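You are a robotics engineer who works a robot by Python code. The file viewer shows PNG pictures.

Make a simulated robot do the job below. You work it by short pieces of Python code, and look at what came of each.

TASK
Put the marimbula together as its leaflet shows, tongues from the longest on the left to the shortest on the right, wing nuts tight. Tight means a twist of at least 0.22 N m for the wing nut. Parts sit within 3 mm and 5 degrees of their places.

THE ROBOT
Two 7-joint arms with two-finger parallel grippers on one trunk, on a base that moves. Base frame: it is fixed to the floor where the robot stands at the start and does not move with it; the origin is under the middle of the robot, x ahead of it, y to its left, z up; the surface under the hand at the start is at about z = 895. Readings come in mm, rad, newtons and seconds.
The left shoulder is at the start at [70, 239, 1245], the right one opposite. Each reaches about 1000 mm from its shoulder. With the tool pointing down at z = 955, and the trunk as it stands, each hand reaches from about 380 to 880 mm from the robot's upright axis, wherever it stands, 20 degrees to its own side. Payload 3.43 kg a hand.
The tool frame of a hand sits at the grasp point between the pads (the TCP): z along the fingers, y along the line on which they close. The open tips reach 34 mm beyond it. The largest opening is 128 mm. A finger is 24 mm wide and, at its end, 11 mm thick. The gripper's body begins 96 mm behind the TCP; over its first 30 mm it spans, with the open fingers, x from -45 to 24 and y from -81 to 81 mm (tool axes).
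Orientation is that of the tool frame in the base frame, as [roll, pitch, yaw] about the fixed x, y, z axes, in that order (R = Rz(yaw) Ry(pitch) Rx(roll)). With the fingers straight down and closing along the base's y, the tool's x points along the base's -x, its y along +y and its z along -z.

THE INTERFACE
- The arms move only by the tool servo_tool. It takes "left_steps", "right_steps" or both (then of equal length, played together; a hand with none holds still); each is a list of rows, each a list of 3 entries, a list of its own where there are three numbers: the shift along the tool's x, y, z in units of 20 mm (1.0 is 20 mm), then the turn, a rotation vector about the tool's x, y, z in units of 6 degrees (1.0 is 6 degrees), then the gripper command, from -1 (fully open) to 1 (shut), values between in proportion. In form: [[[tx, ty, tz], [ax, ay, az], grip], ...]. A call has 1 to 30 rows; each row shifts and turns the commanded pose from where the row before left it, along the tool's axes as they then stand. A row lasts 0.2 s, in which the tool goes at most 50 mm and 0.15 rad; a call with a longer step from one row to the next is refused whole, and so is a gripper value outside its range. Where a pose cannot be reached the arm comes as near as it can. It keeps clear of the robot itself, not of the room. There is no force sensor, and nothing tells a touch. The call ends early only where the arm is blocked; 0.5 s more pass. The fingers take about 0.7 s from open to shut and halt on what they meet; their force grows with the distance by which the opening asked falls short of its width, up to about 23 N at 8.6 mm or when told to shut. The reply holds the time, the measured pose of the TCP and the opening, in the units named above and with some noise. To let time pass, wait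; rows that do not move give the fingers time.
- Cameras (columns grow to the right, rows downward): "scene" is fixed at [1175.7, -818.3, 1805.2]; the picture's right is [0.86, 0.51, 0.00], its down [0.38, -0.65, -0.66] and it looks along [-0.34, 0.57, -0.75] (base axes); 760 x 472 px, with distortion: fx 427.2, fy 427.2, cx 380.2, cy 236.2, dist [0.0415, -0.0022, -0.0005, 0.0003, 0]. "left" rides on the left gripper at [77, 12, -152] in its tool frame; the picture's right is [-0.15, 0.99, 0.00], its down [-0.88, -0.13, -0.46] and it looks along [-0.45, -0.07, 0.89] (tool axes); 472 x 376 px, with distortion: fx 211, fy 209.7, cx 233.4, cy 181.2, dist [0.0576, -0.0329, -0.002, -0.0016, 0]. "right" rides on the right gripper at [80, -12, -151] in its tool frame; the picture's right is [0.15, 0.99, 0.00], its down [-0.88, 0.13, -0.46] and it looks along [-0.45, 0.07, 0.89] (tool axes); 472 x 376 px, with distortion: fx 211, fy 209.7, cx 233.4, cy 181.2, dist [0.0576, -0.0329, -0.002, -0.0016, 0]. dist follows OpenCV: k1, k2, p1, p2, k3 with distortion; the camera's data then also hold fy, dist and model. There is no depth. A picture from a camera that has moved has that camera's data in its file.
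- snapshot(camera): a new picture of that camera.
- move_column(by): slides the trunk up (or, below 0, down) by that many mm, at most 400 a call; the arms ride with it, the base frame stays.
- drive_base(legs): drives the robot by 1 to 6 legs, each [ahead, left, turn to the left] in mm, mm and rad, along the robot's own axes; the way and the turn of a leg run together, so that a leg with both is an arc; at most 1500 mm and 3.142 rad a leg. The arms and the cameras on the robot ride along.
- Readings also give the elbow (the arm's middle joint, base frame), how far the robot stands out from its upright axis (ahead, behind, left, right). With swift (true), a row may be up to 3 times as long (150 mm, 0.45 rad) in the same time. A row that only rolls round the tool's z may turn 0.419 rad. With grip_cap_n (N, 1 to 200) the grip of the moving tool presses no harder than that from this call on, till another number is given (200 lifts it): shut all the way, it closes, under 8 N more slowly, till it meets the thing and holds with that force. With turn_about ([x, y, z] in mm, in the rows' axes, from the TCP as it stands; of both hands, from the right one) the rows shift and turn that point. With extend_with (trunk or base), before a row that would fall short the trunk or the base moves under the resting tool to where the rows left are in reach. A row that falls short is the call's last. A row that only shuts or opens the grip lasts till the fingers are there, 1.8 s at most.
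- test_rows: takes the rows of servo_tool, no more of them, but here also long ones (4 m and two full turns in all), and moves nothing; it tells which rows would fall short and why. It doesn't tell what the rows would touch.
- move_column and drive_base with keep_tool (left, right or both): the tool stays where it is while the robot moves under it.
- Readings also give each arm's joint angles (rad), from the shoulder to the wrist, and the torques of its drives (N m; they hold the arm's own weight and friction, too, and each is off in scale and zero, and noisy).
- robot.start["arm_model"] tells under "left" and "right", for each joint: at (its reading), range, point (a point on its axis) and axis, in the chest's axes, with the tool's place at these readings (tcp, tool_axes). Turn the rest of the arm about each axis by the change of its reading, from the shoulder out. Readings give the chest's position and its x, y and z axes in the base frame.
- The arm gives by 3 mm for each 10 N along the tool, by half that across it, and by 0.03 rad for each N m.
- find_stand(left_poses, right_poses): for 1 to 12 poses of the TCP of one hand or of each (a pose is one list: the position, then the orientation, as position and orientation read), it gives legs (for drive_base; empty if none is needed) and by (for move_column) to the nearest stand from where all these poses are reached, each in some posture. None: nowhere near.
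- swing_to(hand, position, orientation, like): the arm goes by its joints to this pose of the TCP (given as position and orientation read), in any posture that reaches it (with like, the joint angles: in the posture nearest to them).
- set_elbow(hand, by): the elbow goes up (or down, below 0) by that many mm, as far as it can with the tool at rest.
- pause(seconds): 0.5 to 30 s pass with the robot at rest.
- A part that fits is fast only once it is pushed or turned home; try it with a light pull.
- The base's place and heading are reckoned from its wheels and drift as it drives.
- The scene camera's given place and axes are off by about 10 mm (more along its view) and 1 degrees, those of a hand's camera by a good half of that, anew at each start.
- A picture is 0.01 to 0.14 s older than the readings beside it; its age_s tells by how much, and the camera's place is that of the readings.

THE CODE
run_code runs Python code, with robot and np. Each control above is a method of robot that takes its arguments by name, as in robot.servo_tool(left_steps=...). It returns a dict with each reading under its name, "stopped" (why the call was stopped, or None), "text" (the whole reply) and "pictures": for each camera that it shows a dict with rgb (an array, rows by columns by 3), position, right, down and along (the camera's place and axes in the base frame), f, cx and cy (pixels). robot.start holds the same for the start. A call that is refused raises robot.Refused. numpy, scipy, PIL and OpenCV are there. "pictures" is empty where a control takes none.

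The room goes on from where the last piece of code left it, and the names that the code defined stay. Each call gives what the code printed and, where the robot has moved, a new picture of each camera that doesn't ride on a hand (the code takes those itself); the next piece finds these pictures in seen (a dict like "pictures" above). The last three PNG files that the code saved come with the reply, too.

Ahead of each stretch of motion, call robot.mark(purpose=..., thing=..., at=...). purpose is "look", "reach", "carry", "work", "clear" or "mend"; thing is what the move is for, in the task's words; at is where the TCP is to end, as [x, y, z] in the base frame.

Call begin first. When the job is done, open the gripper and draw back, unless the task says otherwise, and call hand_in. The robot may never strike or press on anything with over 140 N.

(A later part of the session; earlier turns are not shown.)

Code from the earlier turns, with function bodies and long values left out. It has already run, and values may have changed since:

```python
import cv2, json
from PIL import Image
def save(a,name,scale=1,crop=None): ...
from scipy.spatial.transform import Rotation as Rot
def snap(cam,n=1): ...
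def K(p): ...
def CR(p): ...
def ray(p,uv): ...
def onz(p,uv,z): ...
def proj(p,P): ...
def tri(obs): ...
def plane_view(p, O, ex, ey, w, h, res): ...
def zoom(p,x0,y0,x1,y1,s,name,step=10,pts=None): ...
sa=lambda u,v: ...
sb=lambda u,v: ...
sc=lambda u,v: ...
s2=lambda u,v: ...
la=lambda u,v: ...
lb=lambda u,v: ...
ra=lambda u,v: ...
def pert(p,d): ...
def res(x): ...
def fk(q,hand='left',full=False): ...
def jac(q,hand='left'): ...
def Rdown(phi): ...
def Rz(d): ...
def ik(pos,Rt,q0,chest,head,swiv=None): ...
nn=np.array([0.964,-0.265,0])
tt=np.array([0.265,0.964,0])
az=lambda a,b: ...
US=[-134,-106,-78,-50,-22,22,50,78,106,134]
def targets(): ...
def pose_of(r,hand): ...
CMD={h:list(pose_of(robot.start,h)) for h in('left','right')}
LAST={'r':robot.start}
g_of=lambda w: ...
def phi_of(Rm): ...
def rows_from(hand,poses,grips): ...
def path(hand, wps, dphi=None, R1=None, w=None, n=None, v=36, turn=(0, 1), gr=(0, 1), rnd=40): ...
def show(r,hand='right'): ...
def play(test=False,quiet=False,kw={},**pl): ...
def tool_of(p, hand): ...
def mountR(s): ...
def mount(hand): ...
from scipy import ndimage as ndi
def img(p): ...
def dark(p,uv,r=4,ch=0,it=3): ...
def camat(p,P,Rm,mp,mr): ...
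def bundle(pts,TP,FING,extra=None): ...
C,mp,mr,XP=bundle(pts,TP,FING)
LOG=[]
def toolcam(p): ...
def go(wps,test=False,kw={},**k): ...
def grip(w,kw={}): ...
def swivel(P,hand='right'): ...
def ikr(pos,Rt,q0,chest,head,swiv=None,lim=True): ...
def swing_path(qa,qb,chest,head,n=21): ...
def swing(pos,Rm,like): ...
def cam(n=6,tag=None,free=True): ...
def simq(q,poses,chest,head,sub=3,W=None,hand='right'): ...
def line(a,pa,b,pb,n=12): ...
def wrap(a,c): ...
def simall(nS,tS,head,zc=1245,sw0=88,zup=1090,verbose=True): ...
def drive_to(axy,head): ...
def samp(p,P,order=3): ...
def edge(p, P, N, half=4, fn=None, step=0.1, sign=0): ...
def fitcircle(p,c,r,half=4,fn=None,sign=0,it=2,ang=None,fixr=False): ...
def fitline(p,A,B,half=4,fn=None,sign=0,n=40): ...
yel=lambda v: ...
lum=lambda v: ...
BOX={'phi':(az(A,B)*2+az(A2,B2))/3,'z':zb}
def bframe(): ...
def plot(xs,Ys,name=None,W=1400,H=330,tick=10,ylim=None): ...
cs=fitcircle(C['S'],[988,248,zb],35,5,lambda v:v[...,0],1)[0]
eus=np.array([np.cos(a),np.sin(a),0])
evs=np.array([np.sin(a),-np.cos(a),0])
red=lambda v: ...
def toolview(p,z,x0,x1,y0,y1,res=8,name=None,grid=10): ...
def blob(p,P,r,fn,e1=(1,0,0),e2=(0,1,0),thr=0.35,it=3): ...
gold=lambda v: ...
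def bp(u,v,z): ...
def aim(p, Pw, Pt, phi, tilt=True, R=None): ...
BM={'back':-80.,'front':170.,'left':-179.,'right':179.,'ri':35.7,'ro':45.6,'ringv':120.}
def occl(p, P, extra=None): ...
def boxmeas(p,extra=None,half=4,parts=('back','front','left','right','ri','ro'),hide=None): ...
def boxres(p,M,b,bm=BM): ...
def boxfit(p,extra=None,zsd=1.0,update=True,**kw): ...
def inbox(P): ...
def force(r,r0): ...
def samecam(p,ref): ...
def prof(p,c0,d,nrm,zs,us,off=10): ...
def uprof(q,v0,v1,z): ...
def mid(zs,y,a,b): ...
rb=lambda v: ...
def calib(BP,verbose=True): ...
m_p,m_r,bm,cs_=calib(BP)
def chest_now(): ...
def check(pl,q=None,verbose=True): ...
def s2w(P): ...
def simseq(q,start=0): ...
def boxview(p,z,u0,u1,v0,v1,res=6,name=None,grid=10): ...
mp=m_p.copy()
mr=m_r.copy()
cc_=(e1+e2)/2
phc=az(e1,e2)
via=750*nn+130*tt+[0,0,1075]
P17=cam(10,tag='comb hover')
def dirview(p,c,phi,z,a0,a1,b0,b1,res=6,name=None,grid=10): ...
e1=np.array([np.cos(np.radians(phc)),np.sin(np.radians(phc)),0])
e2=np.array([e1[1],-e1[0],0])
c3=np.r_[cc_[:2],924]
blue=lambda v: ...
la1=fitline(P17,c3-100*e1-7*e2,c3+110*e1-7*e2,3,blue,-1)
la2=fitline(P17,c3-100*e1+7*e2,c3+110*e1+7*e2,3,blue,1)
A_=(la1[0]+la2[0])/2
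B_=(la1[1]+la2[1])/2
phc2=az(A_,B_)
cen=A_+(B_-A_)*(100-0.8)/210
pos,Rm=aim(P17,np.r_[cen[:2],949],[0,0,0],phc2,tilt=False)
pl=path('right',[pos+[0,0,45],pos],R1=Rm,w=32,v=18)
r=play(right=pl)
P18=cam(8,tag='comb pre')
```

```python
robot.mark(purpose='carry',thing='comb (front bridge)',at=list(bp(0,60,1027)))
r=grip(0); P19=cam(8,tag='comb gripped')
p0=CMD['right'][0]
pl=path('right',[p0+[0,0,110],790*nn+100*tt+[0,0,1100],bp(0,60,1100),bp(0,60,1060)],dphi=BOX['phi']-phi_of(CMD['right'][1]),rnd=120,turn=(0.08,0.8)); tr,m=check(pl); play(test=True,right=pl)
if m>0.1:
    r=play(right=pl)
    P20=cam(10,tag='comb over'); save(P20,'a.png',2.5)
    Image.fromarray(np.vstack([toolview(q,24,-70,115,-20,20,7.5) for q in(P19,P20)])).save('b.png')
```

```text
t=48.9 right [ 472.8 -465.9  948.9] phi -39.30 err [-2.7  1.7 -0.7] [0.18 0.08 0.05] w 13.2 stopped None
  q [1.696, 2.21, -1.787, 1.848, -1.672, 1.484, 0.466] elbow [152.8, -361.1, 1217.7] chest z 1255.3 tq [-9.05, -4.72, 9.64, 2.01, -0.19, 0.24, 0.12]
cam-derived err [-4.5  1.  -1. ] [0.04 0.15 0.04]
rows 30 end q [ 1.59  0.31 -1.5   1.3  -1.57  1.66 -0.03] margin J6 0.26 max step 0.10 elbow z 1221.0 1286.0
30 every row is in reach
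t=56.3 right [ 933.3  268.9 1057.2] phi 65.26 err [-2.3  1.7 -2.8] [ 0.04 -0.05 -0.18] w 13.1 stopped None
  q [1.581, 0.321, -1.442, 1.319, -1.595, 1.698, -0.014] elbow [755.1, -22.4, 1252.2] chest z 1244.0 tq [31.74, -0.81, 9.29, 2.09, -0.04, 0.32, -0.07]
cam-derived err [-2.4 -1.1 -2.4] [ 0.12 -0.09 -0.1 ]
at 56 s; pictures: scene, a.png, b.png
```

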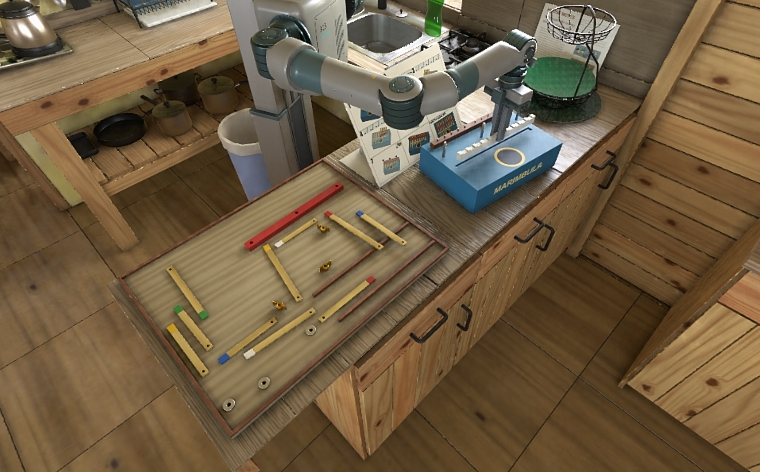

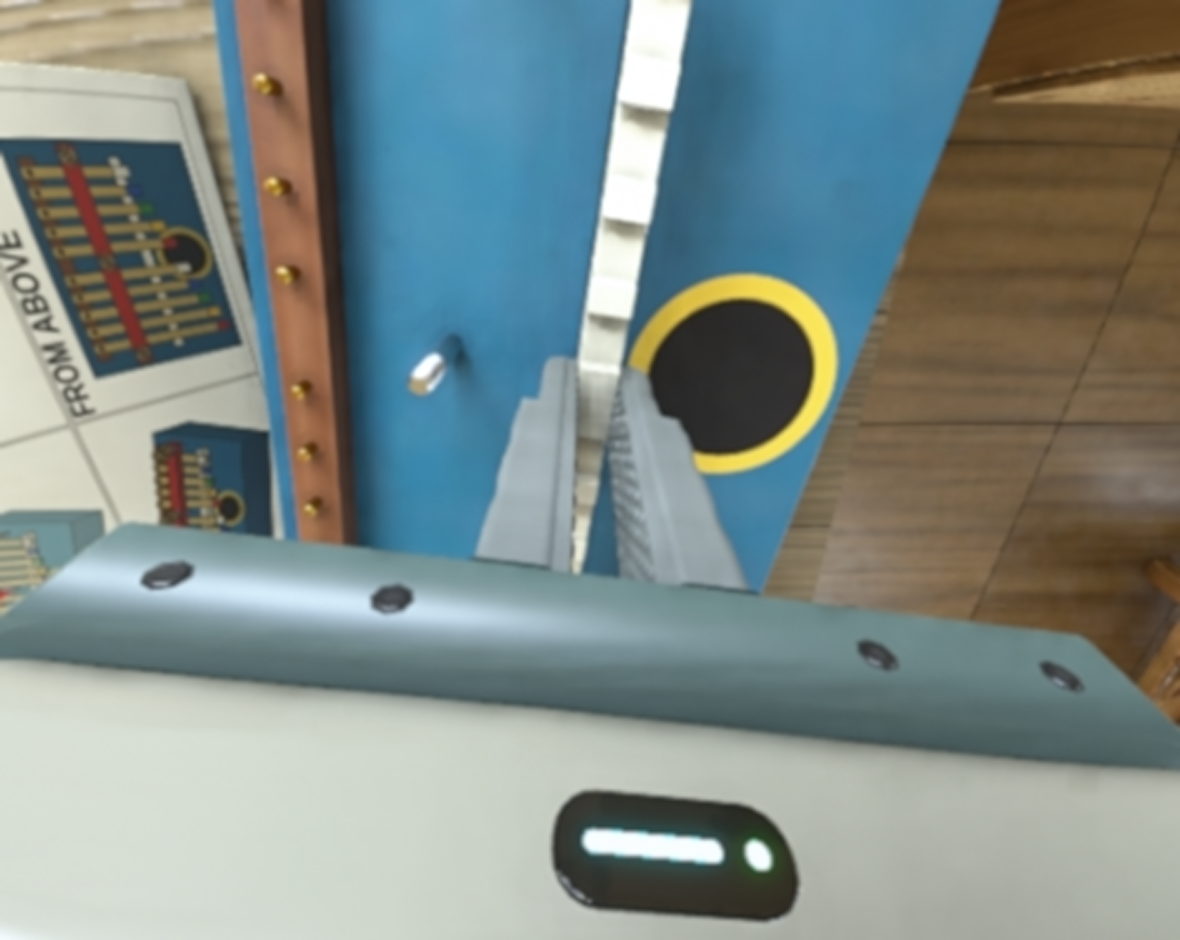

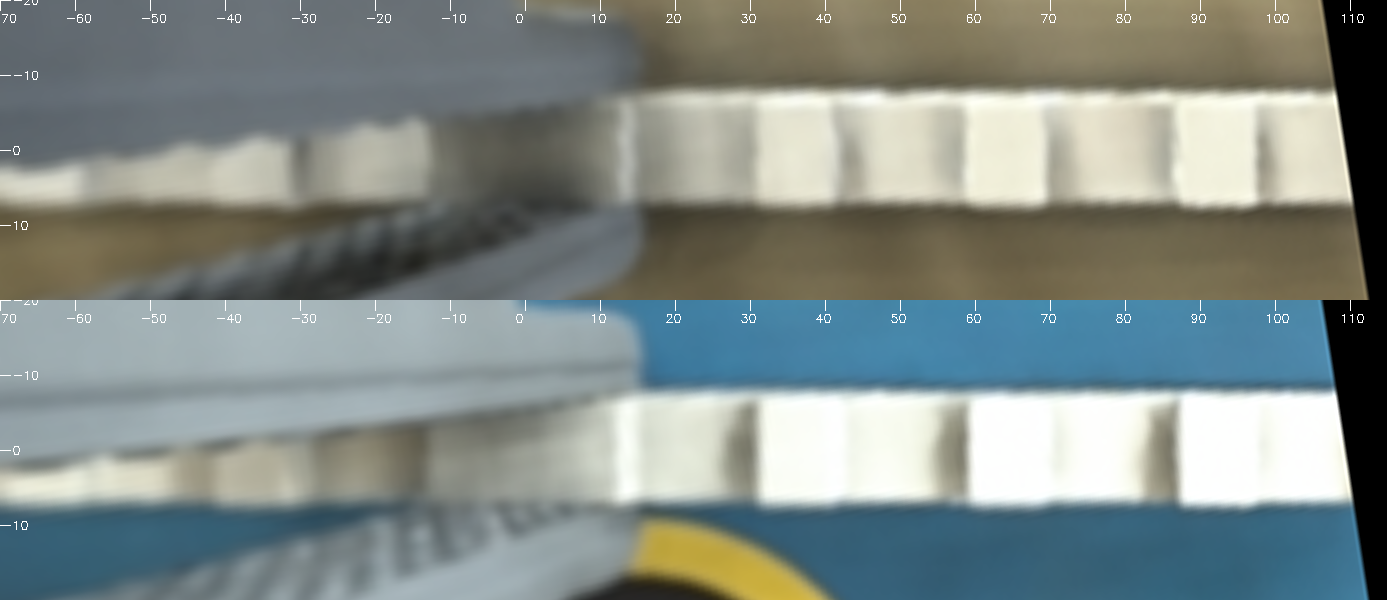

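```python
def cam(n=8,tag=None,free=True,quiet=False):
    p=snap('right',n); t=tool_of(p,'right'); rd=pose_of(LAST['r'],'right')
    Rm=Rot.from_matrix([t[1],rd[1]]).mean().as_matrix(); P=(t[0]+rd[0])/2
    q=camat(p,P,Rm,mp,mr); q['tool']=(P,Rm)
    q['raw']=t; q['cmd']=(CMD['right'][0].copy(),CMD['right'][1].copy()); q['read']=rd; q['w']=LAST['r']['right_grip_width']; q['tag']=tag; q['r']={k:v for k,v in LAST['r'].items() if k!='pictures'}
    if not quiet: print('pose err',(P-CMD['right'][0]).round(1),'tilt',np.degrees(Rot.from_matrix(Rm@Rdown(phi_of(Rm)).T).as_rotvec())[:2].round(2))
    LOG.append(q); return q
BM.update(ri=35.84,ro=45.52,front=170.2,back=-79.95)
def boxres(p,M,b,bm=BM):
    a=np.radians(b[3]); eu=np.array([np.cos(a),np.sin(a),0]); ev=np.array([np.sin(a),-np.cos(a),0]); out=[]
    for k,uv in M:
        Q=onz(p,uv,b[2]+(0.5 if k in('ri','ro') else 0))-np.r_[b[:2],b[2]]; u=Q@eu; v=Q@ev+120
        out.append(v-bm[k] if k in('back','front') else u-bm[k] if k in('left','right') else np.hypot(u,v-120)-bm[k])
    return out
def hide_by(boxes):
    # world boxes given in box coords (u0,u1,v0,v1,h) that may hide box-top points
    def f(p,P):
        uv=proj(p,P); m=np.zeros((376,472),np.uint8)
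        for u0,u1,v0,v1,h in boxes:
            nu=max(1,int((u1-u0)//40)); nv=max(1,int((v1-v0)//40)); U=np.linspace(u0,u1,nu+1); V=np.linspace(v0,v1,nv+1)
            for i in range(nu):
                for j in range(nv):
                    X=np.array([bp(u,v,BOX['z']+z) for u in U[i:i+2] for v in V[j:j+2] for z in h]); Q=(X-p['position'])@CR(p)
                    if ((Q[:,0]**2+Q[:,1]**2)>3*Q[:,2]**2).any() or (Q[:,2]<10).any(): continue
                    cv2.fillConvexPoly(m,cv2.convexHull(proj(p,X).round().astype(np.int32)),1)
        m=cv2.dilate(m,np.ones((5,5),np.uint8))
        return m[np.clip(uv[:,1].astype(int),0,375),np.clip(uv[:,0].astype(int),0,471)]>0
    return f
HID=[(-157,156,-66,-44,(0,15))]+[(u-4,u+4,-4,4,(0,52)) for u in(-156,0,156)]
combV=[[[x,y,z] for x in(-70,115) for y in(-8,8) for z in(24,47)]]
P20=cam(10,tag='comb over'); boxfit(P20,combV,zsd=3,hide=hide_by(HID))
T=toolcam(P20); a1=fitline(T,[18,-7.7,27],[104,-7.7,27],2.5,lambda v:v[...,0],1,n=80); a2=fitline(T,[18,7,27],[104,7,27],2.5,lambda v:v[...,0],-1,n=80); print(a1,a2,az(a1[0],a1[1]),az(a2[0],a2[1]))
COMBT=np.array([0.45,0.0,47]); cyaw=(az(a1[0],a1[1])+az(a2[0],a2[1]))/2
def where(p,Pt,yaw,L=155):
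    Pe,Re=p['tool']; return [inbox(Pe+Re@(Pt+[x,x*np.radians(yaw),0])).round(2).tolist() for x in(-L,0,L)]
print(where(P20,COMBT,cyaw))
pos,Rm=aim(P20,bp(-0.4,60.1,BOX['z']+5),COMBT,BOX['phi']+cyaw,tilt=False)
r=go(pos,R1=Rm,v=8)
P21=cam(10,tag='comb above'); boxfit(P21,combV,zsd=3,hide=hide_by(HID)); print(where(P21,COMBT,cyaw))
```

```text
pose err [-2.4  0.3 -2.6] tilt [ 0.08 -0.07]
box [989.02 241.73 983.89  65.39] {'back': (34, 0.02, 0.15), 'front': (40, 0.06, 0.08), 'ri': (39, -0.01, 0.13), 'ro': (37, 0.0, 0.16)}
(array([18.   , -7.819, 27.   ]), array([104.   ,  -7.717,  27.   ]), np.float64(0.04736613832326829), np.int64(80)) (array([18.   ,  7.294, 27.   ]), array([104.   ,   7.455,  27.   ]), np.float64(0.15461864983321477), np.int64(80)) 0.06819818381976268 0.107690691766777
[[-154.26, 58.11, 26.23], [0.74, 58.58, 26.51], [155.73, 59.05, 26.79]]
t=57.4 right [ 935.8  266.2 1036.2] phi 65.26 err [-0.8  0.6 -2.3] [-0.07 -0.01 -0.36] w 13.1 stopped None
  q [1.555, 0.328, -1.452, 1.326, -1.614, 1.674, -0.016] elbow [756.9, -23.2, 1239.7] chest z 1244.0 tq [30.19, -0.53, 9.43, 2.2, -0.24, 0.09, -0.01]
pose err [-1.8 -0.1 -2.3] tilt [-0.06 -0.06]
box [989.95 241.65 983.59  65.35] {'back': (30, 0.1, 0.12), 'front': (36, 0.03, 0.09), 'ri': (38, 0.07, 0.12), 'ro': (38, 0.02, 0.22)}
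[[-155.9, 59.63, 5.64], [-0.91, 60.01, 5.57], [154.09, 60.39, 5.5]]
at 57 s; pictures: scene
```

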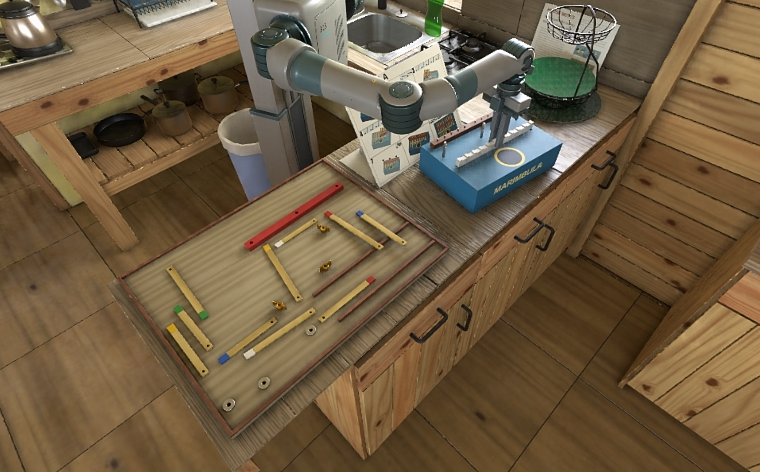

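```python
eu,ev=bframe(); r0=LAST['r']; p0,R0_=CMD['right']; R1_=Rz(0.1)@R0_; p1=p0+0.4*eu+0.1*ev
poses=[(p1+[0,0,-z],R1_) for z in(1.5,4,6.5,9,11,12.3)]
r=play(right=(poses,[1.]*len(poses))); print('F',force(r,r0))
P22=cam(10,tag='comb in'); boxfit(P22,combV,zsd=3,hide=hide_by(HID)); print(where(P22,COMBT,cyaw),'tcp above',P22['tool'][0][2]-BOX['z'])
S6=samecam(snap('scene',12),C['S'])
Image.fromarray(plane_view(S6,np.r_[(cs-53*evs-180*eus)[:2],1030],eus,[0,0,-1],360,60,3.8)).save('a.png')
toolview(P22,24,-70,115,-20,20,7.5,'b.png')
```

```text
t=58.6 right [ 935.4  265.9 1028.8] phi 65.32 err [-1.4 -0.   2.6] [-0.3   0.04 -0.4 ] w 13.1 stopped None
  q [1.546, 0.323, -1.459, 1.318, -1.621, 1.667, -0.021] elbow [754.9, -24.1, 1241.2] chest z 1243.7 tq [24.87, -1.57, 6.65, 1.53, -0.07, -0.28, -0.04]
F [-1.8 -1.8  9.2]
pose err [-1.8 -0.8  2.9] tilt [-0.3   0.01]
box [989.78 241.43 983.25  65.32] {'back': (29, 0.09, 0.21), 'front': (35, 0.01, 0.07), 'ri': (37, 0.06, 0.07), 'ro': (38, 0.0, 0.14)}
[[-156.12, 60.29, -0.46], [-1.12, 60.47, -1.2], [153.88, 60.65, -1.94]] tcp above 45.79914176578109
at 59 s; pictures: scene, a.png, b.png
```

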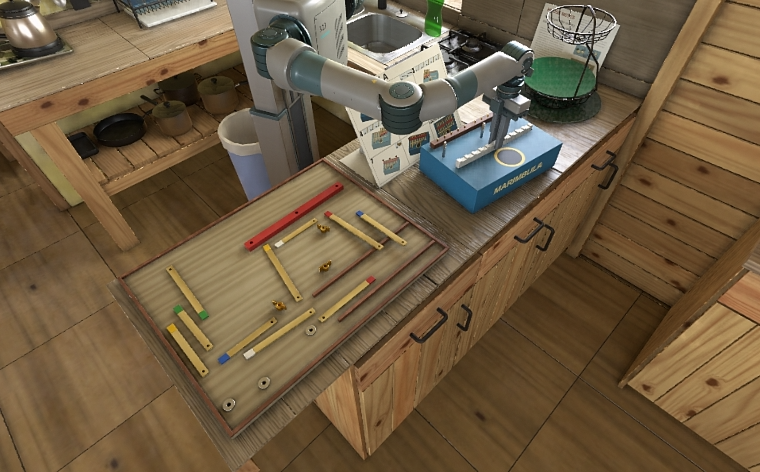

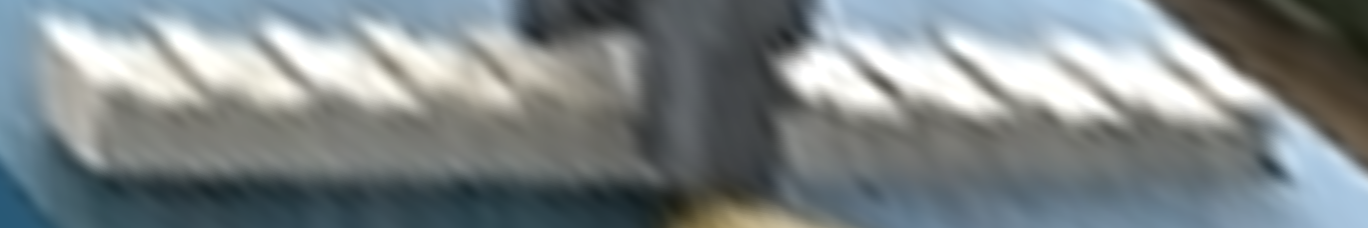

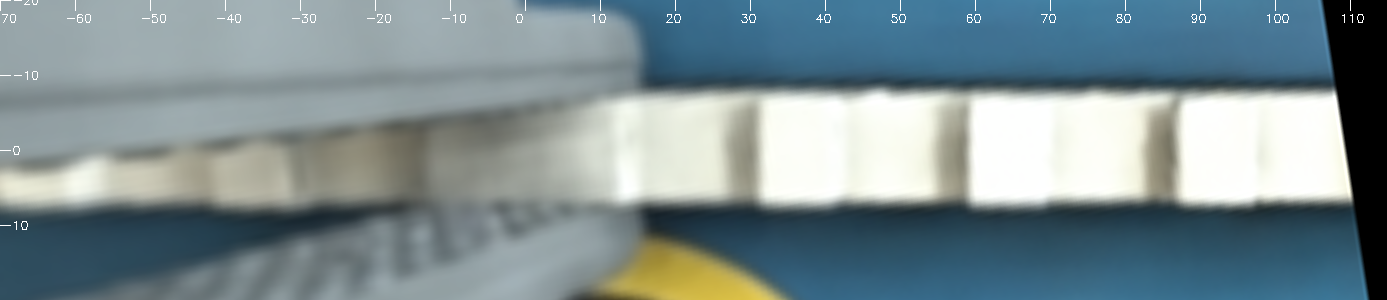

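```python
robot.mark(purpose='work',thing='comb (front bridge)',at=list(bp(0,60,1026)))
p0,R0_=CMD['right']
seq=[(0,3),(0,5.5),(1.0,5.5),(1.7,5.5),(1.7,5.5),(1.6,3),(1.4,0.5),(1.4,-1)]
r=play(right=([(p0+u*eu+[0,0,z],R0_) for u,z in seq],[1.]*len(seq))); print('F',force(r,r0))
P23=cam(10,tag='comb in'); boxfit(P23,combV,zsd=3,hide=hide_by(HID)); print(where(P23,COMBT,cyaw),'tcp above',P23['tool'][0][2]-BOX['z'])
S7=samecam(snap('scene',12),C['S'])
Image.fromarray(np.vstack([plane_view(q,np.r_[(cs-53*evs-180*eus)[:2],1030],eus,[0,0,-1],360,60,3.8) for q in(S6,S7)])).save('a.png')
```

```text
t=60.4 right [ 936.4  267.2 1027.3] phi 65.37 err [-1.  -0.   2.1] [ 0.3  -0.04 -0.34] w 13.1 stopped None
  q [1.541, 0.325, -1.456, 1.314, -1.623, 1.658, -0.026] elbow [754.8, -23.6, 1235.0] chest z 1243.7 tq [27.05, -1.08, 6.74, 1.25, -0.89, -0.2, -0.02]
F [-3.4 -1.1  6.8]
pose err [-0.9 -0.2  2.1] tilt [ 0.32 -0.03]
box [989.95 241.77 983.97  65.32] {'back': (29, 0.07, 0.12), 'front': (35, 0.02, 0.05), 'ri': (37, 0.04, 0.06), 'ro': (36, 0.02, 0.17)}
[[-153.71, 60.91, -4.52], [1.29, 60.86, -3.7], [156.29, 60.81, -2.88]] tcp above 43.29224999211374
at 60 s; pictures: scene, a.png
```

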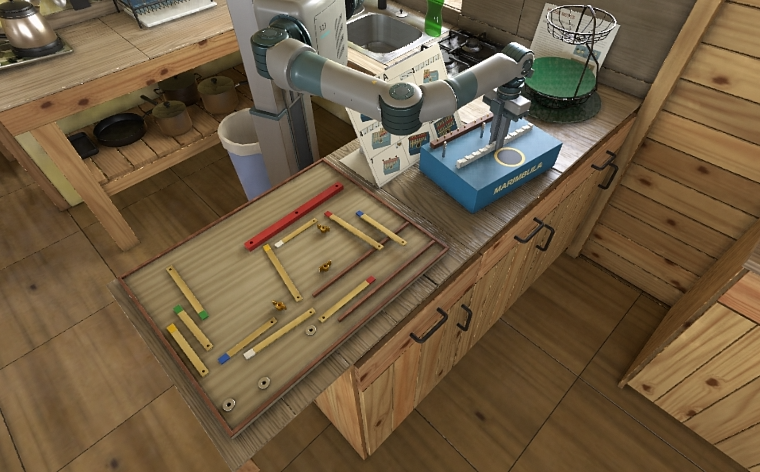

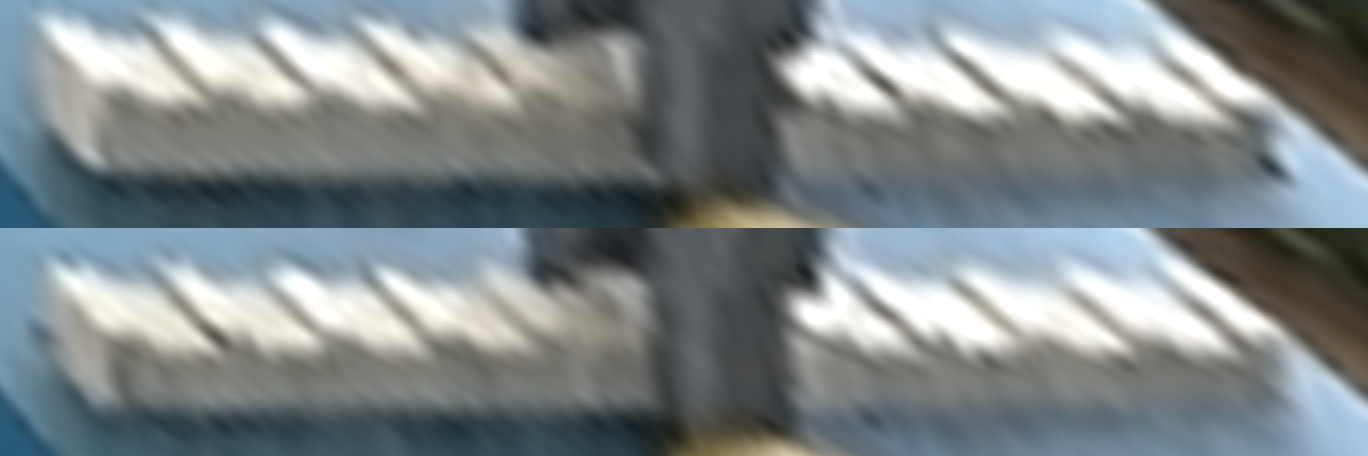

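```python
p0,R0_=CMD['right']
seq=[(0,2.5),(0,4.3),(-1.0,4.3),(-2.0,4.3),(-2.0,4.0)]
r=play(right=([(p0+u*eu+[0,0,z],R0_) for u,z in seq],[1.]*len(seq))); print('F',force(r,r0))
P24=cam(10,tag='comb in'); boxfit(P24,combV,zsd=3,hide=hide_by(HID)); print(where(P24,COMBT,cyaw),'tcp above',P24['tool'][0][2]-BOX['z'])
```

```text
t=61.6 right [ 936.6  266.8 1027.2] phi 65.37 err [ 0.   1.4 -2. ] [ 0.21  0.19 -0.34] w 13.1 stopped None
  q [1.543, 0.328, -1.456, 1.321, -1.621, 1.662, -0.023] elbow [756.4, -24.5, 1236.3] chest z 1243.6 tq [31.01, -0.35, 8.55, 1.24, -0.73, 0.58, 0.12]
F [-1.6  0.8 -0. ]
pose err [-0.7  0.2 -2.2] tilt [0.2  0.16]
box [989.71 241.72 983.3   65.37] {'back': (29, 0.06, 0.14), 'front': (35, 0.0, 0.06), 'ri': (37, 0.06, 0.06), 'ro': (36, -0.0, 0.13)}
[[-155.15, 60.91, -3.66], [-0.15, 60.95, -3.35], [154.85, 61.0, -3.03]] tcp above 43.65132587818471
at 62 s; pictures: scene
```

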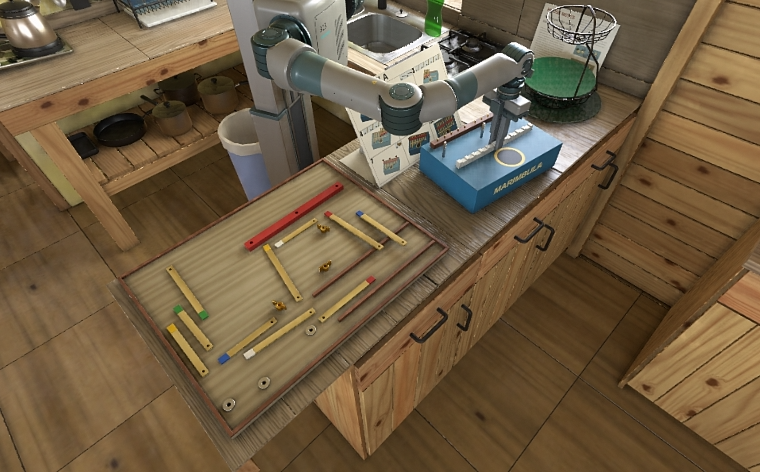

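```python
def s2w(P):
    P=np.asarray(P,float); return (P-np.r_[(cs+1.75*eus+1.0*evs)[:2],0])@Rz(65.37-66.09).T+np.r_[990.0,242.0,-0.8]
def sP(uv,z): return onz(C['S'],uv,z)
TGW={'R1':(XP['Rlong_h'],XP['Rlong_tip']),'Y2':(XP['Ylong_h'],XP['Ylong_tip']),'G3':(XP['Glong_h'],sP(sb(512,549),906)),'B4':(XP['Blong_h'],XP['Blong_tip']),
 'W5':(XP['Wlong_h'],XP['Wlong_tip']),'R6':(XP['Rshort_h'],sP(sa(873,777),906)),'Y7':(sP(sb(511,857),906),XP['Yshort_tip']),'G8':(sP(sb(537,717),906),XP['Gshort_tip']),
 'B9':(XP['Bshort_h'],sP(sb(624,788),906)),'W10':(XP['Wshort_h'],XP['Wshort_tip'])}
for k,(h,t) in TGW.items(): print(k,h.round(1),t.round(1),round(np.linalg.norm(h-t),1),round(az(t,h),1))
TGW={k:(s2w(h),s2w(t)) for k,(h,t) in TGW.items()}
def Rpitch(phi,slope):
    # tool x raised by slope (deg)
    R_=Rdown(phi); return R_@Rot.from_rotvec([0,np.radians(slope),0]).as_matrix()
print(Rpitch(0,3.6)[:,0])
GD=81
h,t=TGW['R1']; dr=(t-h)/np.linalg.norm(t-h); gpt=h+GD*dr; ph=az(t,h); sl=np.degrees(np.arcsin(-dr[2])); print(gpt,ph,sl)
robot.mark(purpose='clear',thing='comb (front bridge)',at=list(bp(0,60,1085)))
r=grip(30)
robot.mark(purpose='reach',thing='tongue 1 (longest, red)',at=list(gpt+[0,0,32]))
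p0=CMD['right'][0]; Rg=Rpitch(ph,sl)
pl=path('right',[p0+[0,0,62],bp(-260,60,1085),gpt-Rg[:,2]*85],R1=Rg,w=34,turn=(0.12,1),rnd=70); tr,m=check(pl)
r=play(right=pl)
H=cam(10,tag='R1 hover'); save(H,'a.png',2.5)
```

```text
R1 [ 794.7 -193.2  919.4] [ 598.7 -151.1  907. ] 200.9 -12.1
Y2 [ 696.9 -424.7  907. ] [ 525.1 -338.6  905.2] 192.2 -26.6
G3 [ 354.1 -519.3  905.9] [ 530.1 -576.7  906. ] 185.2 161.9
B4 [ 844.1 -151.8  922.7] [ 677.  -104.5  907.3] 174.3 -15.8
W5 [ 749.7 -443.   906.3] [ 693.2 -598.2  906. ] 165.2 70.0
R6 [ 784.8 -439.8  906.1] [ 826.9 -290.2  906. ] 155.4 -105.7
Y7 [ 633.1 -677.9  906. ] [ 491.5 -638.5  907.2] 147.0 -15.6
G8 [ 597.9 -629.1  906. ] [ 463.5 -594.4  906.2] 138.8 -14.5
B9 [ 684.7 -510.1  905.5] [ 651.4 -634.5  906. ] 128.8 75.0
W10 [ 577.8 -195.6  906.2] [ 546.  -311.7  906.3] 120.3 74.7
[0.998 0.    0.063]
[ 711.757 -182.367  913.613] -12.82945428947041 3.565115484565907
t=62.4 right [ 935.1  265.8 1028.8] phi 65.37 err [-1.5  0.4 -0.4] [ 0.11  0.24 -0.34] w 30.2 stopped None
  q [1.543, 0.328, -1.457, 1.321, -1.621, 1.663, -0.023] elbow [757.3, -27.1, 1236.6] chest z 1243.5 tq [31.72, -1.7, 8.82, 1.75, -0.12, 0.23, 0.02]
rows 18 end q [ 1.42  1.55 -1.44  2.19 -1.63  1.52  0.99] margin J6 0.26 max step 0.12 elbow z 1236.0 1264.0
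t=67.2 right [ 704.9 -180.7  996.6] phi -12.95 err [-1.7  0.5 -1.8] [ 0.16  0.27 -0.11] w 33.5 stopped None
  q [1.358, 1.548, -1.398, 2.197, -1.648, 1.508, 1.007] elbow [426.8, -387.3, 1242.4] chest z 1247.6 tq [9.92, 2.54, 8.83, 1.63, -0.27, 0.2, -0.01]
pose err [-1.5 -0.4 -1.8] tilt [-0.68 -3.24]
at 67 s; pictures: scene, a.png
```

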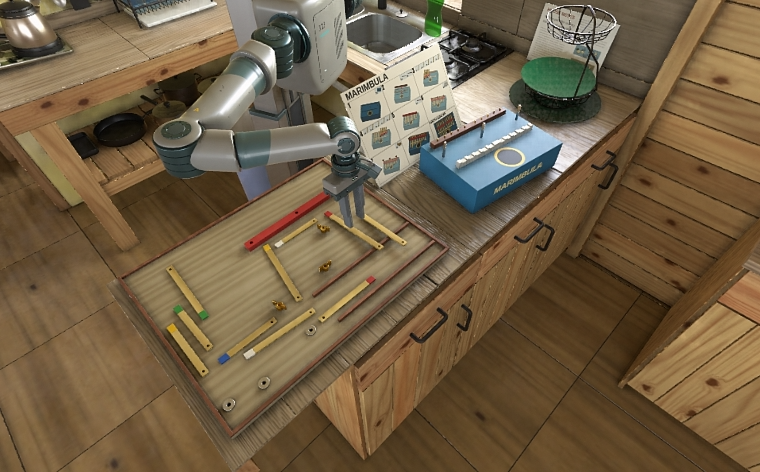

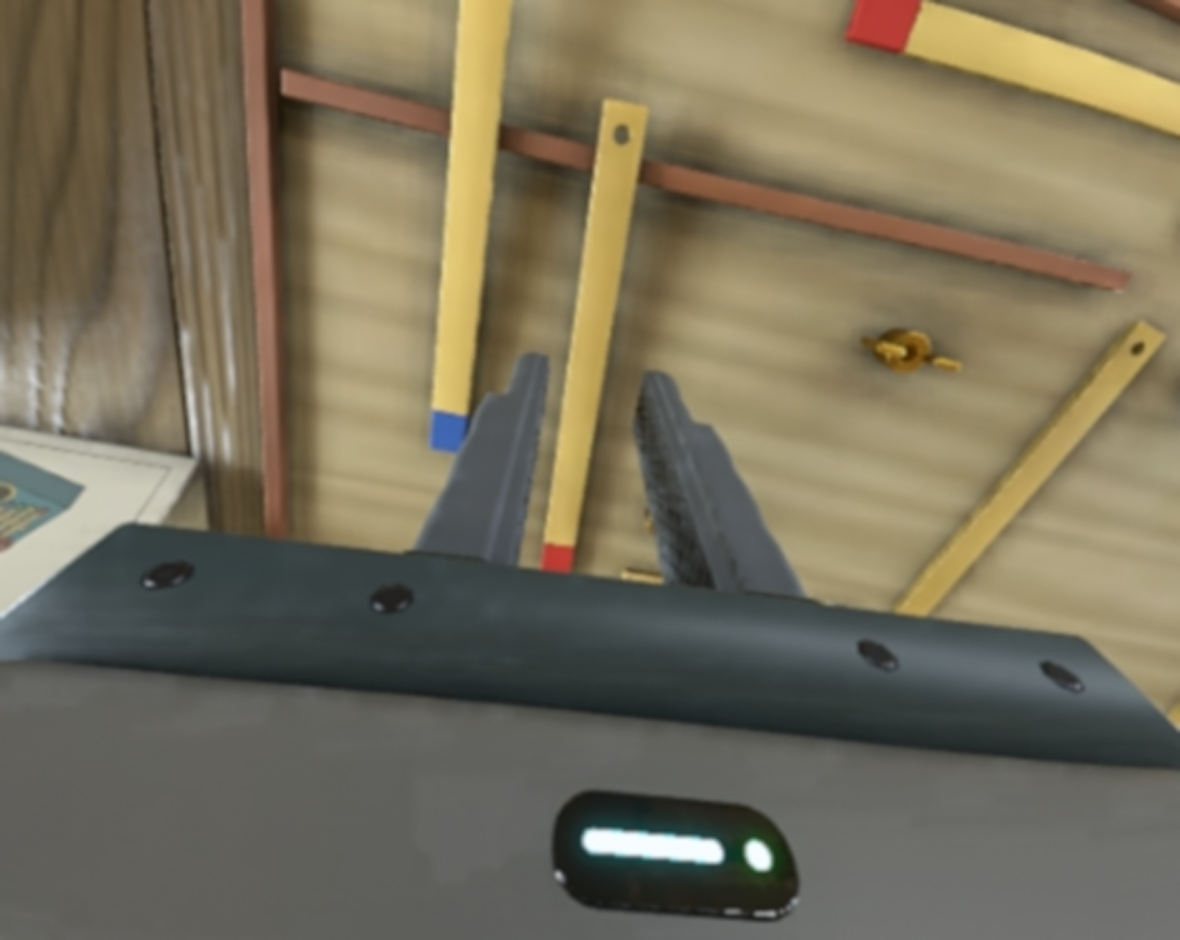

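```python
def tmeas(p,z,xh=81,yh=0,yaw=0,x0=18,half=3.5,slope=0,view=None,fn=None):
    T=toolcam(p); fn=fn or (lambda v:v[...,0]+0.5*v[...,1]-0.5*v[...,2])
    zf=lambda x:z-slope*x
    for it in range(2):
        yl=lambda x:yh+np.tan(np.radians(yaw))*(x-xh); x1=xh+8
        a1=fitline(T,[x0,yl(x0)-8,zf(x0)],[x1,yl(x1)-8,zf(x1)],half if it==0 else 2,fn,1,n=60); a2=fitline(T,[x0,yl(x0)+8,zf(x0)],[x1,yl(x1)+8,zf(x1)],half if it==0 else 2,fn,-1,n=60)
        A=(a1[0]+a2[0])/2;B=(a1[1]+a2[1])/2; yaw=az(A,B); yh=A[1]+np.tan(np.radians(yaw))*(xh-A[0])
        xs=np.arange(xh-9,xh+7,.25); pr=fn(samp(T,np.c_[xs,yh+np.tan(np.radians(yaw))*(xs-xh),zf(xs)])); xg=xs[np.nanargmin(ndi.gaussian_filter1d(pr,6))]
        hc,hr=blob(T,[xg,yh,zf(xg)],6,lambda v:-fn(v),thr=0.5); yh+=np.tan(np.radians(yaw))*(hc[0]-xh); xh=hc[0]
    xe=fitline(T,[xh+10,yh-5,zf(xh+10)],[xh+10,yh+5,zf(xh+10)],3,fn,1,n=10); xe=(xe[0][0]+xe[1][0])/2
    out=dict(xh=xh,yh=yh,yhole=hc[1],yaw=yaw,w0=a2[0][1]-a1[0][1],w1=a2[1][1]-a1[1][1],r=hr,end=xe-xh,z=zf(xh),yaw1=az(a1[0],a1[1]),yaw2=az(a2[0],a2[1]),e=max(a1[2],a2[2]))
    print({k:round(float(v),2) for k,v in out.items()})
    if view:
        im=toolview(p,z,-30,112,-24,24,9); cv2.circle(im,(int((xh+30)*9),int((hc[1]+24)*9)),int(hr*9),(255,0,255),1); Image.fromarray(im).save(view)
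    return out
m=tmeas(H,83.3,x0=-20,view='a.png')
Pe,Re=H['tool']; print(Pe+Re@[m['xh'],m['yh'],83.3],TGW['R1'][0])
```

```text
{'xh': 83.85, 'yh': -2.21, 'yhole': -2.16, 'yaw': -0.52, 'w0': 16.73, 'w1': 16.63, 'r': 3.02, 'end': 9.97, 'z': 83.3, 'yaw1': -0.49, 'yaw2': -0.54, 'e': 0.07}
[ 791.826 -199.238  918.367] [ 790.582 -200.318  918.65 ]
at 67 s; pictures: a.png
```

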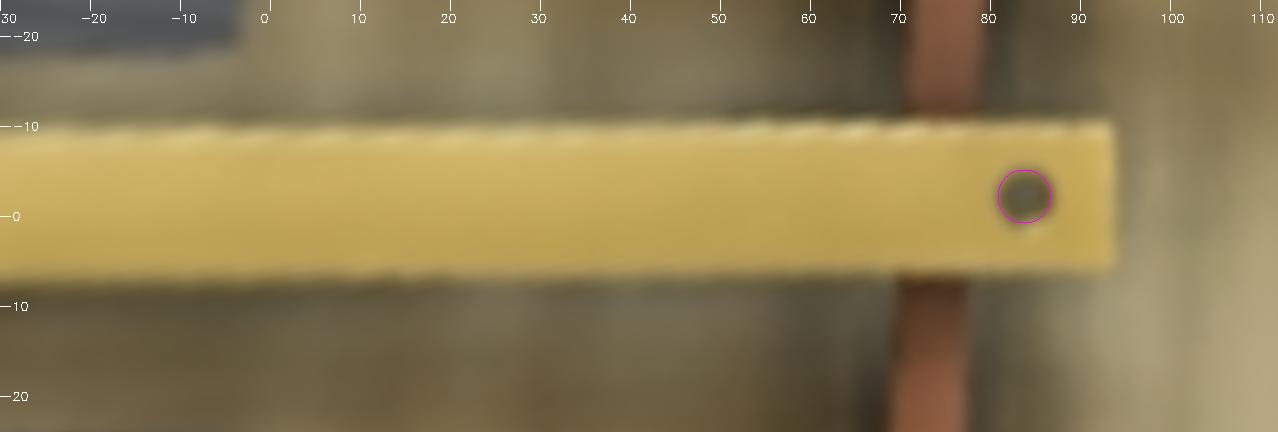

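```python
def tgrasp(p,m,ztop,GD=81):
    # commanded pose that brings the tongue's hole to tool (GD,0,ztop), tool x along the tongue
    Pe,Re=p['tool']; Rs=Re@Rot.from_rotvec([0,0,np.radians(m['yaw'])]).as_matrix()
    return aim(p,Pe+Re@[m['xh'],m['yh'],m['z']],[GD,0,ztop],None,R=Rs)
pos,Rm=tgrasp(H,m,25); print(pos)
r0=LAST['r']
r=go(pos,R1=Rm,v=14,w=30); print('F',force(r,r0))
G=cam(8,tag='R1 pre'); m=tmeas(G,25,view='a.png'); print(G['tool'][0])
```

```text
[ 713.005 -181.082  940.412]
t=69.2 right [ 709.1 -180.1  941.8] phi -12.61 err [-3.9  1.   1.4] [ 0.22  0.43 -0.29] w 31.3 stopped None
  q [1.257, 1.52, -1.457, 2.159, -1.742, 1.384, 1.004] elbow [436.0, -384.3, 1234.0] chest z 1247.2 tq [7.25, 1.87, 5.92, 2.17, -0.06, -0.74, -0.04]
F [ 0.4 -1.4  7.6]
pose err [-3.6 -0.3  0.9] tilt [-0.65 -3.04]
{'xh': 81.99, 'yh': -0.47, 'yhole': -0.44, 'yaw': -0.04, 'w0': 16.32, 'w1': 16.34, 'r': 3.04, 'end': 9.76, 'z': 25.0, 'yaw1': -0.05, 'yaw2': -0.03, 'e': 0.06}
[ 709.362 -181.422  941.289]
at 69 s; pictures: scene, a.png
```

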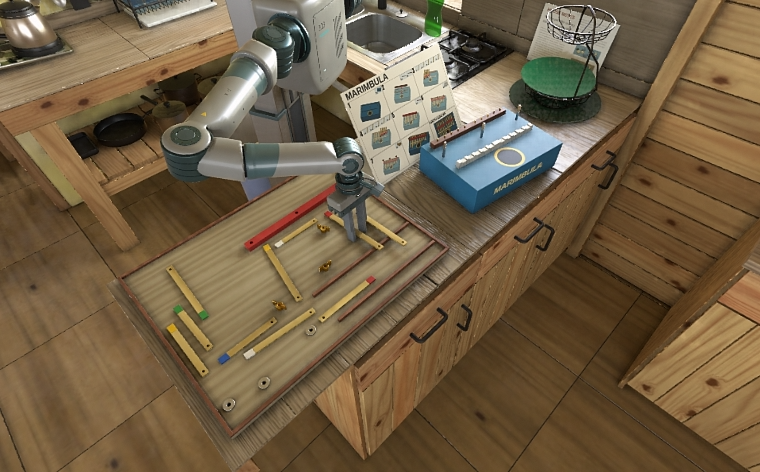

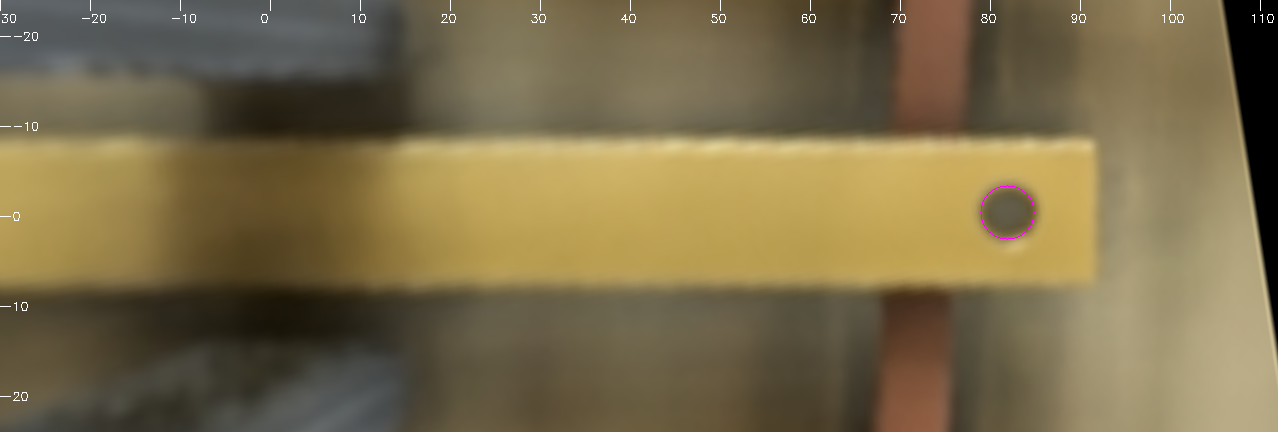

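```python
TIP=39.5
p0,R0_=CMD['right']; p1=p0+[0,0,4.0]
r=play(right=([(p1,R0_),(p1,R0_),(p1,R0_)],[g_of(26),g_of(22),1.]))
r=play(right=([(p1,R0_)],[1.]))
G=cam(8,tag='R1 gripped'); m=tmeas(G,28.7,view='a.png'); print(G['tool'][0])
```

```text
t=70.1 right [ 710.1 -179.8  942.5] phi -12.55 err [-2.9  1.3 -1.9] [ 0.01  0.3  -0.24] w 15.1 stopped None
  q [1.257, 1.52, -1.454, 2.166, -1.747, 1.388, 1.012] elbow [435.2, -388.1, 1232.1] chest z 1246.3 tq [8.56, 5.43, 7.96, 2.19, -0.36, 0.21, -0.05]
t=70.4 right [ 710.  -180.   942.5] phi -12.55 err [-3.   1.1 -1.9] [ 0.02  0.36 -0.24] w 15.1 stopped None
  q [1.257, 1.52, -1.454, 2.166, -1.745, 1.388, 1.012] elbow [435.2, -388.1, 1232.1] chest z 1246.3 tq [8.73, 5.3, 7.7, 2.29, -0.4, 0.07, -0.03]
pose err [-3.2  0.6 -2.7] tilt [-0.81 -3.18]
{'xh': 81.58, 'yh': 0.66, 'yhole': 0.69, 'yaw': 0.38, 'w0': 16.81, 'w1': 16.83, 'r': 3.08, 'end': 10.05, 'z': 28.7, 'yaw1': 0.38, 'yaw2': 0.39, 'e': 0.06}
[ 709.855 -180.47   941.698]
at 70 s; pictures: scene, a.png
```

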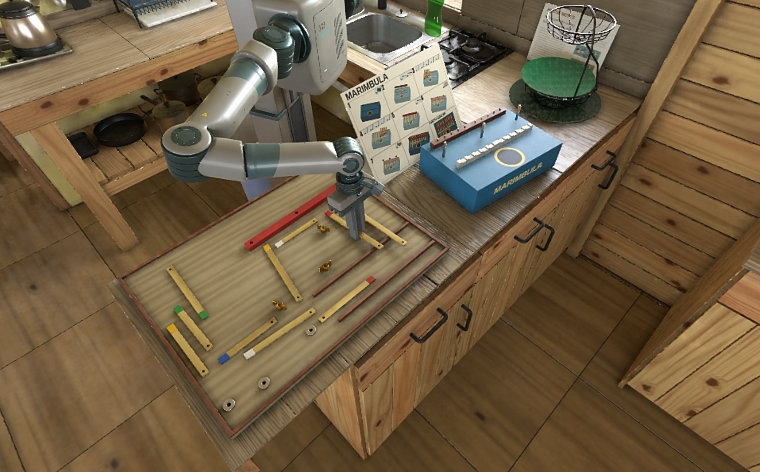

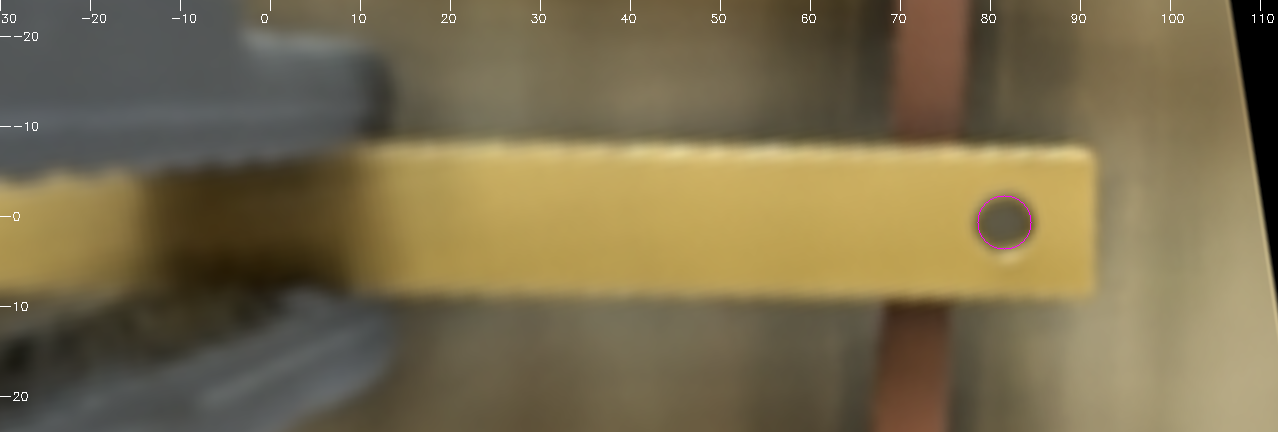

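```python
PINU=-1.3; PINV=-54.7; COMBU=-0.1; SEAT=14.0; TH=4.0
def carry_tongue(k,m,extra=()):
    u=US[k]; tyaw=np.degrees((COMBU-PINU)/115)
    phi=BOX['phi']+90+tyaw+m['yaw']; Rs=Rdown(phi)
    pos=bp(u+PINU,PINV,BOX['z']+SEAT+TH+16)-Rs@np.array([m['xh'],m['yh'],m['z']])+np.array([1.5,0,2.0])
    p0=CMD['right'][0]; top=np.r_[pos[:2],1092]
    wps=[p0+[0,0,120 if p0@tt>-150 else 90]]+list(extra)+[top,pos]
    return wps,Rs,pos
wps,Rs,pos=carry_tongue(0,m)
robot.mark(purpose='carry',thing='tongue 1 (longest, red)',at=list(pos-[0,0,16]))
wps=[CMD['right'][0]+[0,0,150],wps[-2],wps[-1]]
pl=path('right',wps,R1=Rs,turn=(0.08,0.86),rnd=55); tr,mg=check(pl); print(np.array([x[0] for x in pl[0]])[-8:].round(0), [round(phi_of(x[1])) for x in pl[0]])
play(test=True,right=pl)
```

```text
rows 29 end q [ 1.47  0.62 -1.33  1.78 -1.61  1.77 -1.46] margin J6 0.18 max step 0.14 elbow z 1219.0 1250.0
[[ 818.   79. 1093.]
 [ 826.   97. 1092.]
 [ 833.  115. 1092.]
 [ 840.  133. 1090.]
 [ 847.  150. 1084.]
 [ 850.  158. 1068.]
 [ 850.  158. 1054.]
 [ 850.  158. 1048.]] [-12, -12, -12, -6, 2, 10, 18, 26, 35, 43, 51, 59, 67, 75, 83, 91, 99, 107, 115, 123, 131, 139, 147, 155, 156, 156, 156, 156, 156]
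29 every row is in reach
at 70 s; pictures: scene
```

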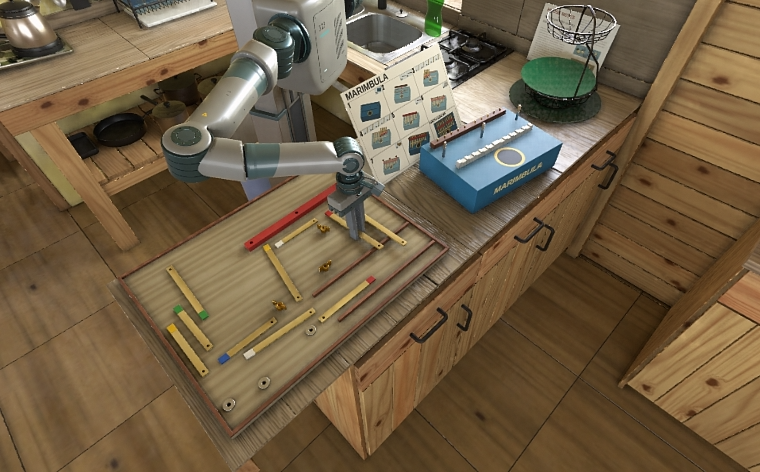

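```python
r=play(right=pl)
A=cam(12,tag='R1 over'); save(A,'a.png',2.5)
m=tmeas(A,28.7,m['xh'],m['yh'],m['yaw'],fn=lambda v:v[...,1]+v[...,0]*0.3-0.8*v[...,2],half=2.5)
HID.append((-157,156,53,68,(0,19)))
tongV=[[[x,y,z] for x in(-70,93) for y in(-9,9) for z in(28,33)]]
boxfit(A,tongV,zsd=2,hide=hide_by(HID))
boxview(A,BOX['z']+18,-185,0,-85,80,7,'b.png')
```

```text
t=76.8 right [ 849.6  159.5 1045.5] phi 156.36 err [-0.9  1.3 -2.5] [0.12 0.2  0.01] w 15.1 stopped None
  q [1.56, 0.641, -1.447, 1.791, -1.55, 1.684, -1.45] elbow [721.1, -153.3, 1244.2] chest z 1243.9 tq [26.2, -1.94, 8.92, 0.83, -0.09, 0.26, 0.03]
pose err [-1.6  0.7 -2.8] tilt [0.12 0.23]
{'xh': 81.92, 'yh': 0.78, 'yhole': 0.87, 'yaw': 0.21, 'w0': 16.53, 'w1': 16.8, 'r': 3.0, 'end': 9.98, 'z': 28.7, 'yaw1': 0.1, 'yaw2': 0.31, 'e': 0.07}
box [990.85 243.44 983.93  65.67] {'back': (37, 0.04, 0.18), 'left': (19, -0.15, 0.21), 'right': (5, -0.13, 0.18), 'ri': (24, 0.05, 0.12), 'ro': (11, 0.11, 0.05)}
at 77 s; pictures: scene, a.png, b.png
```

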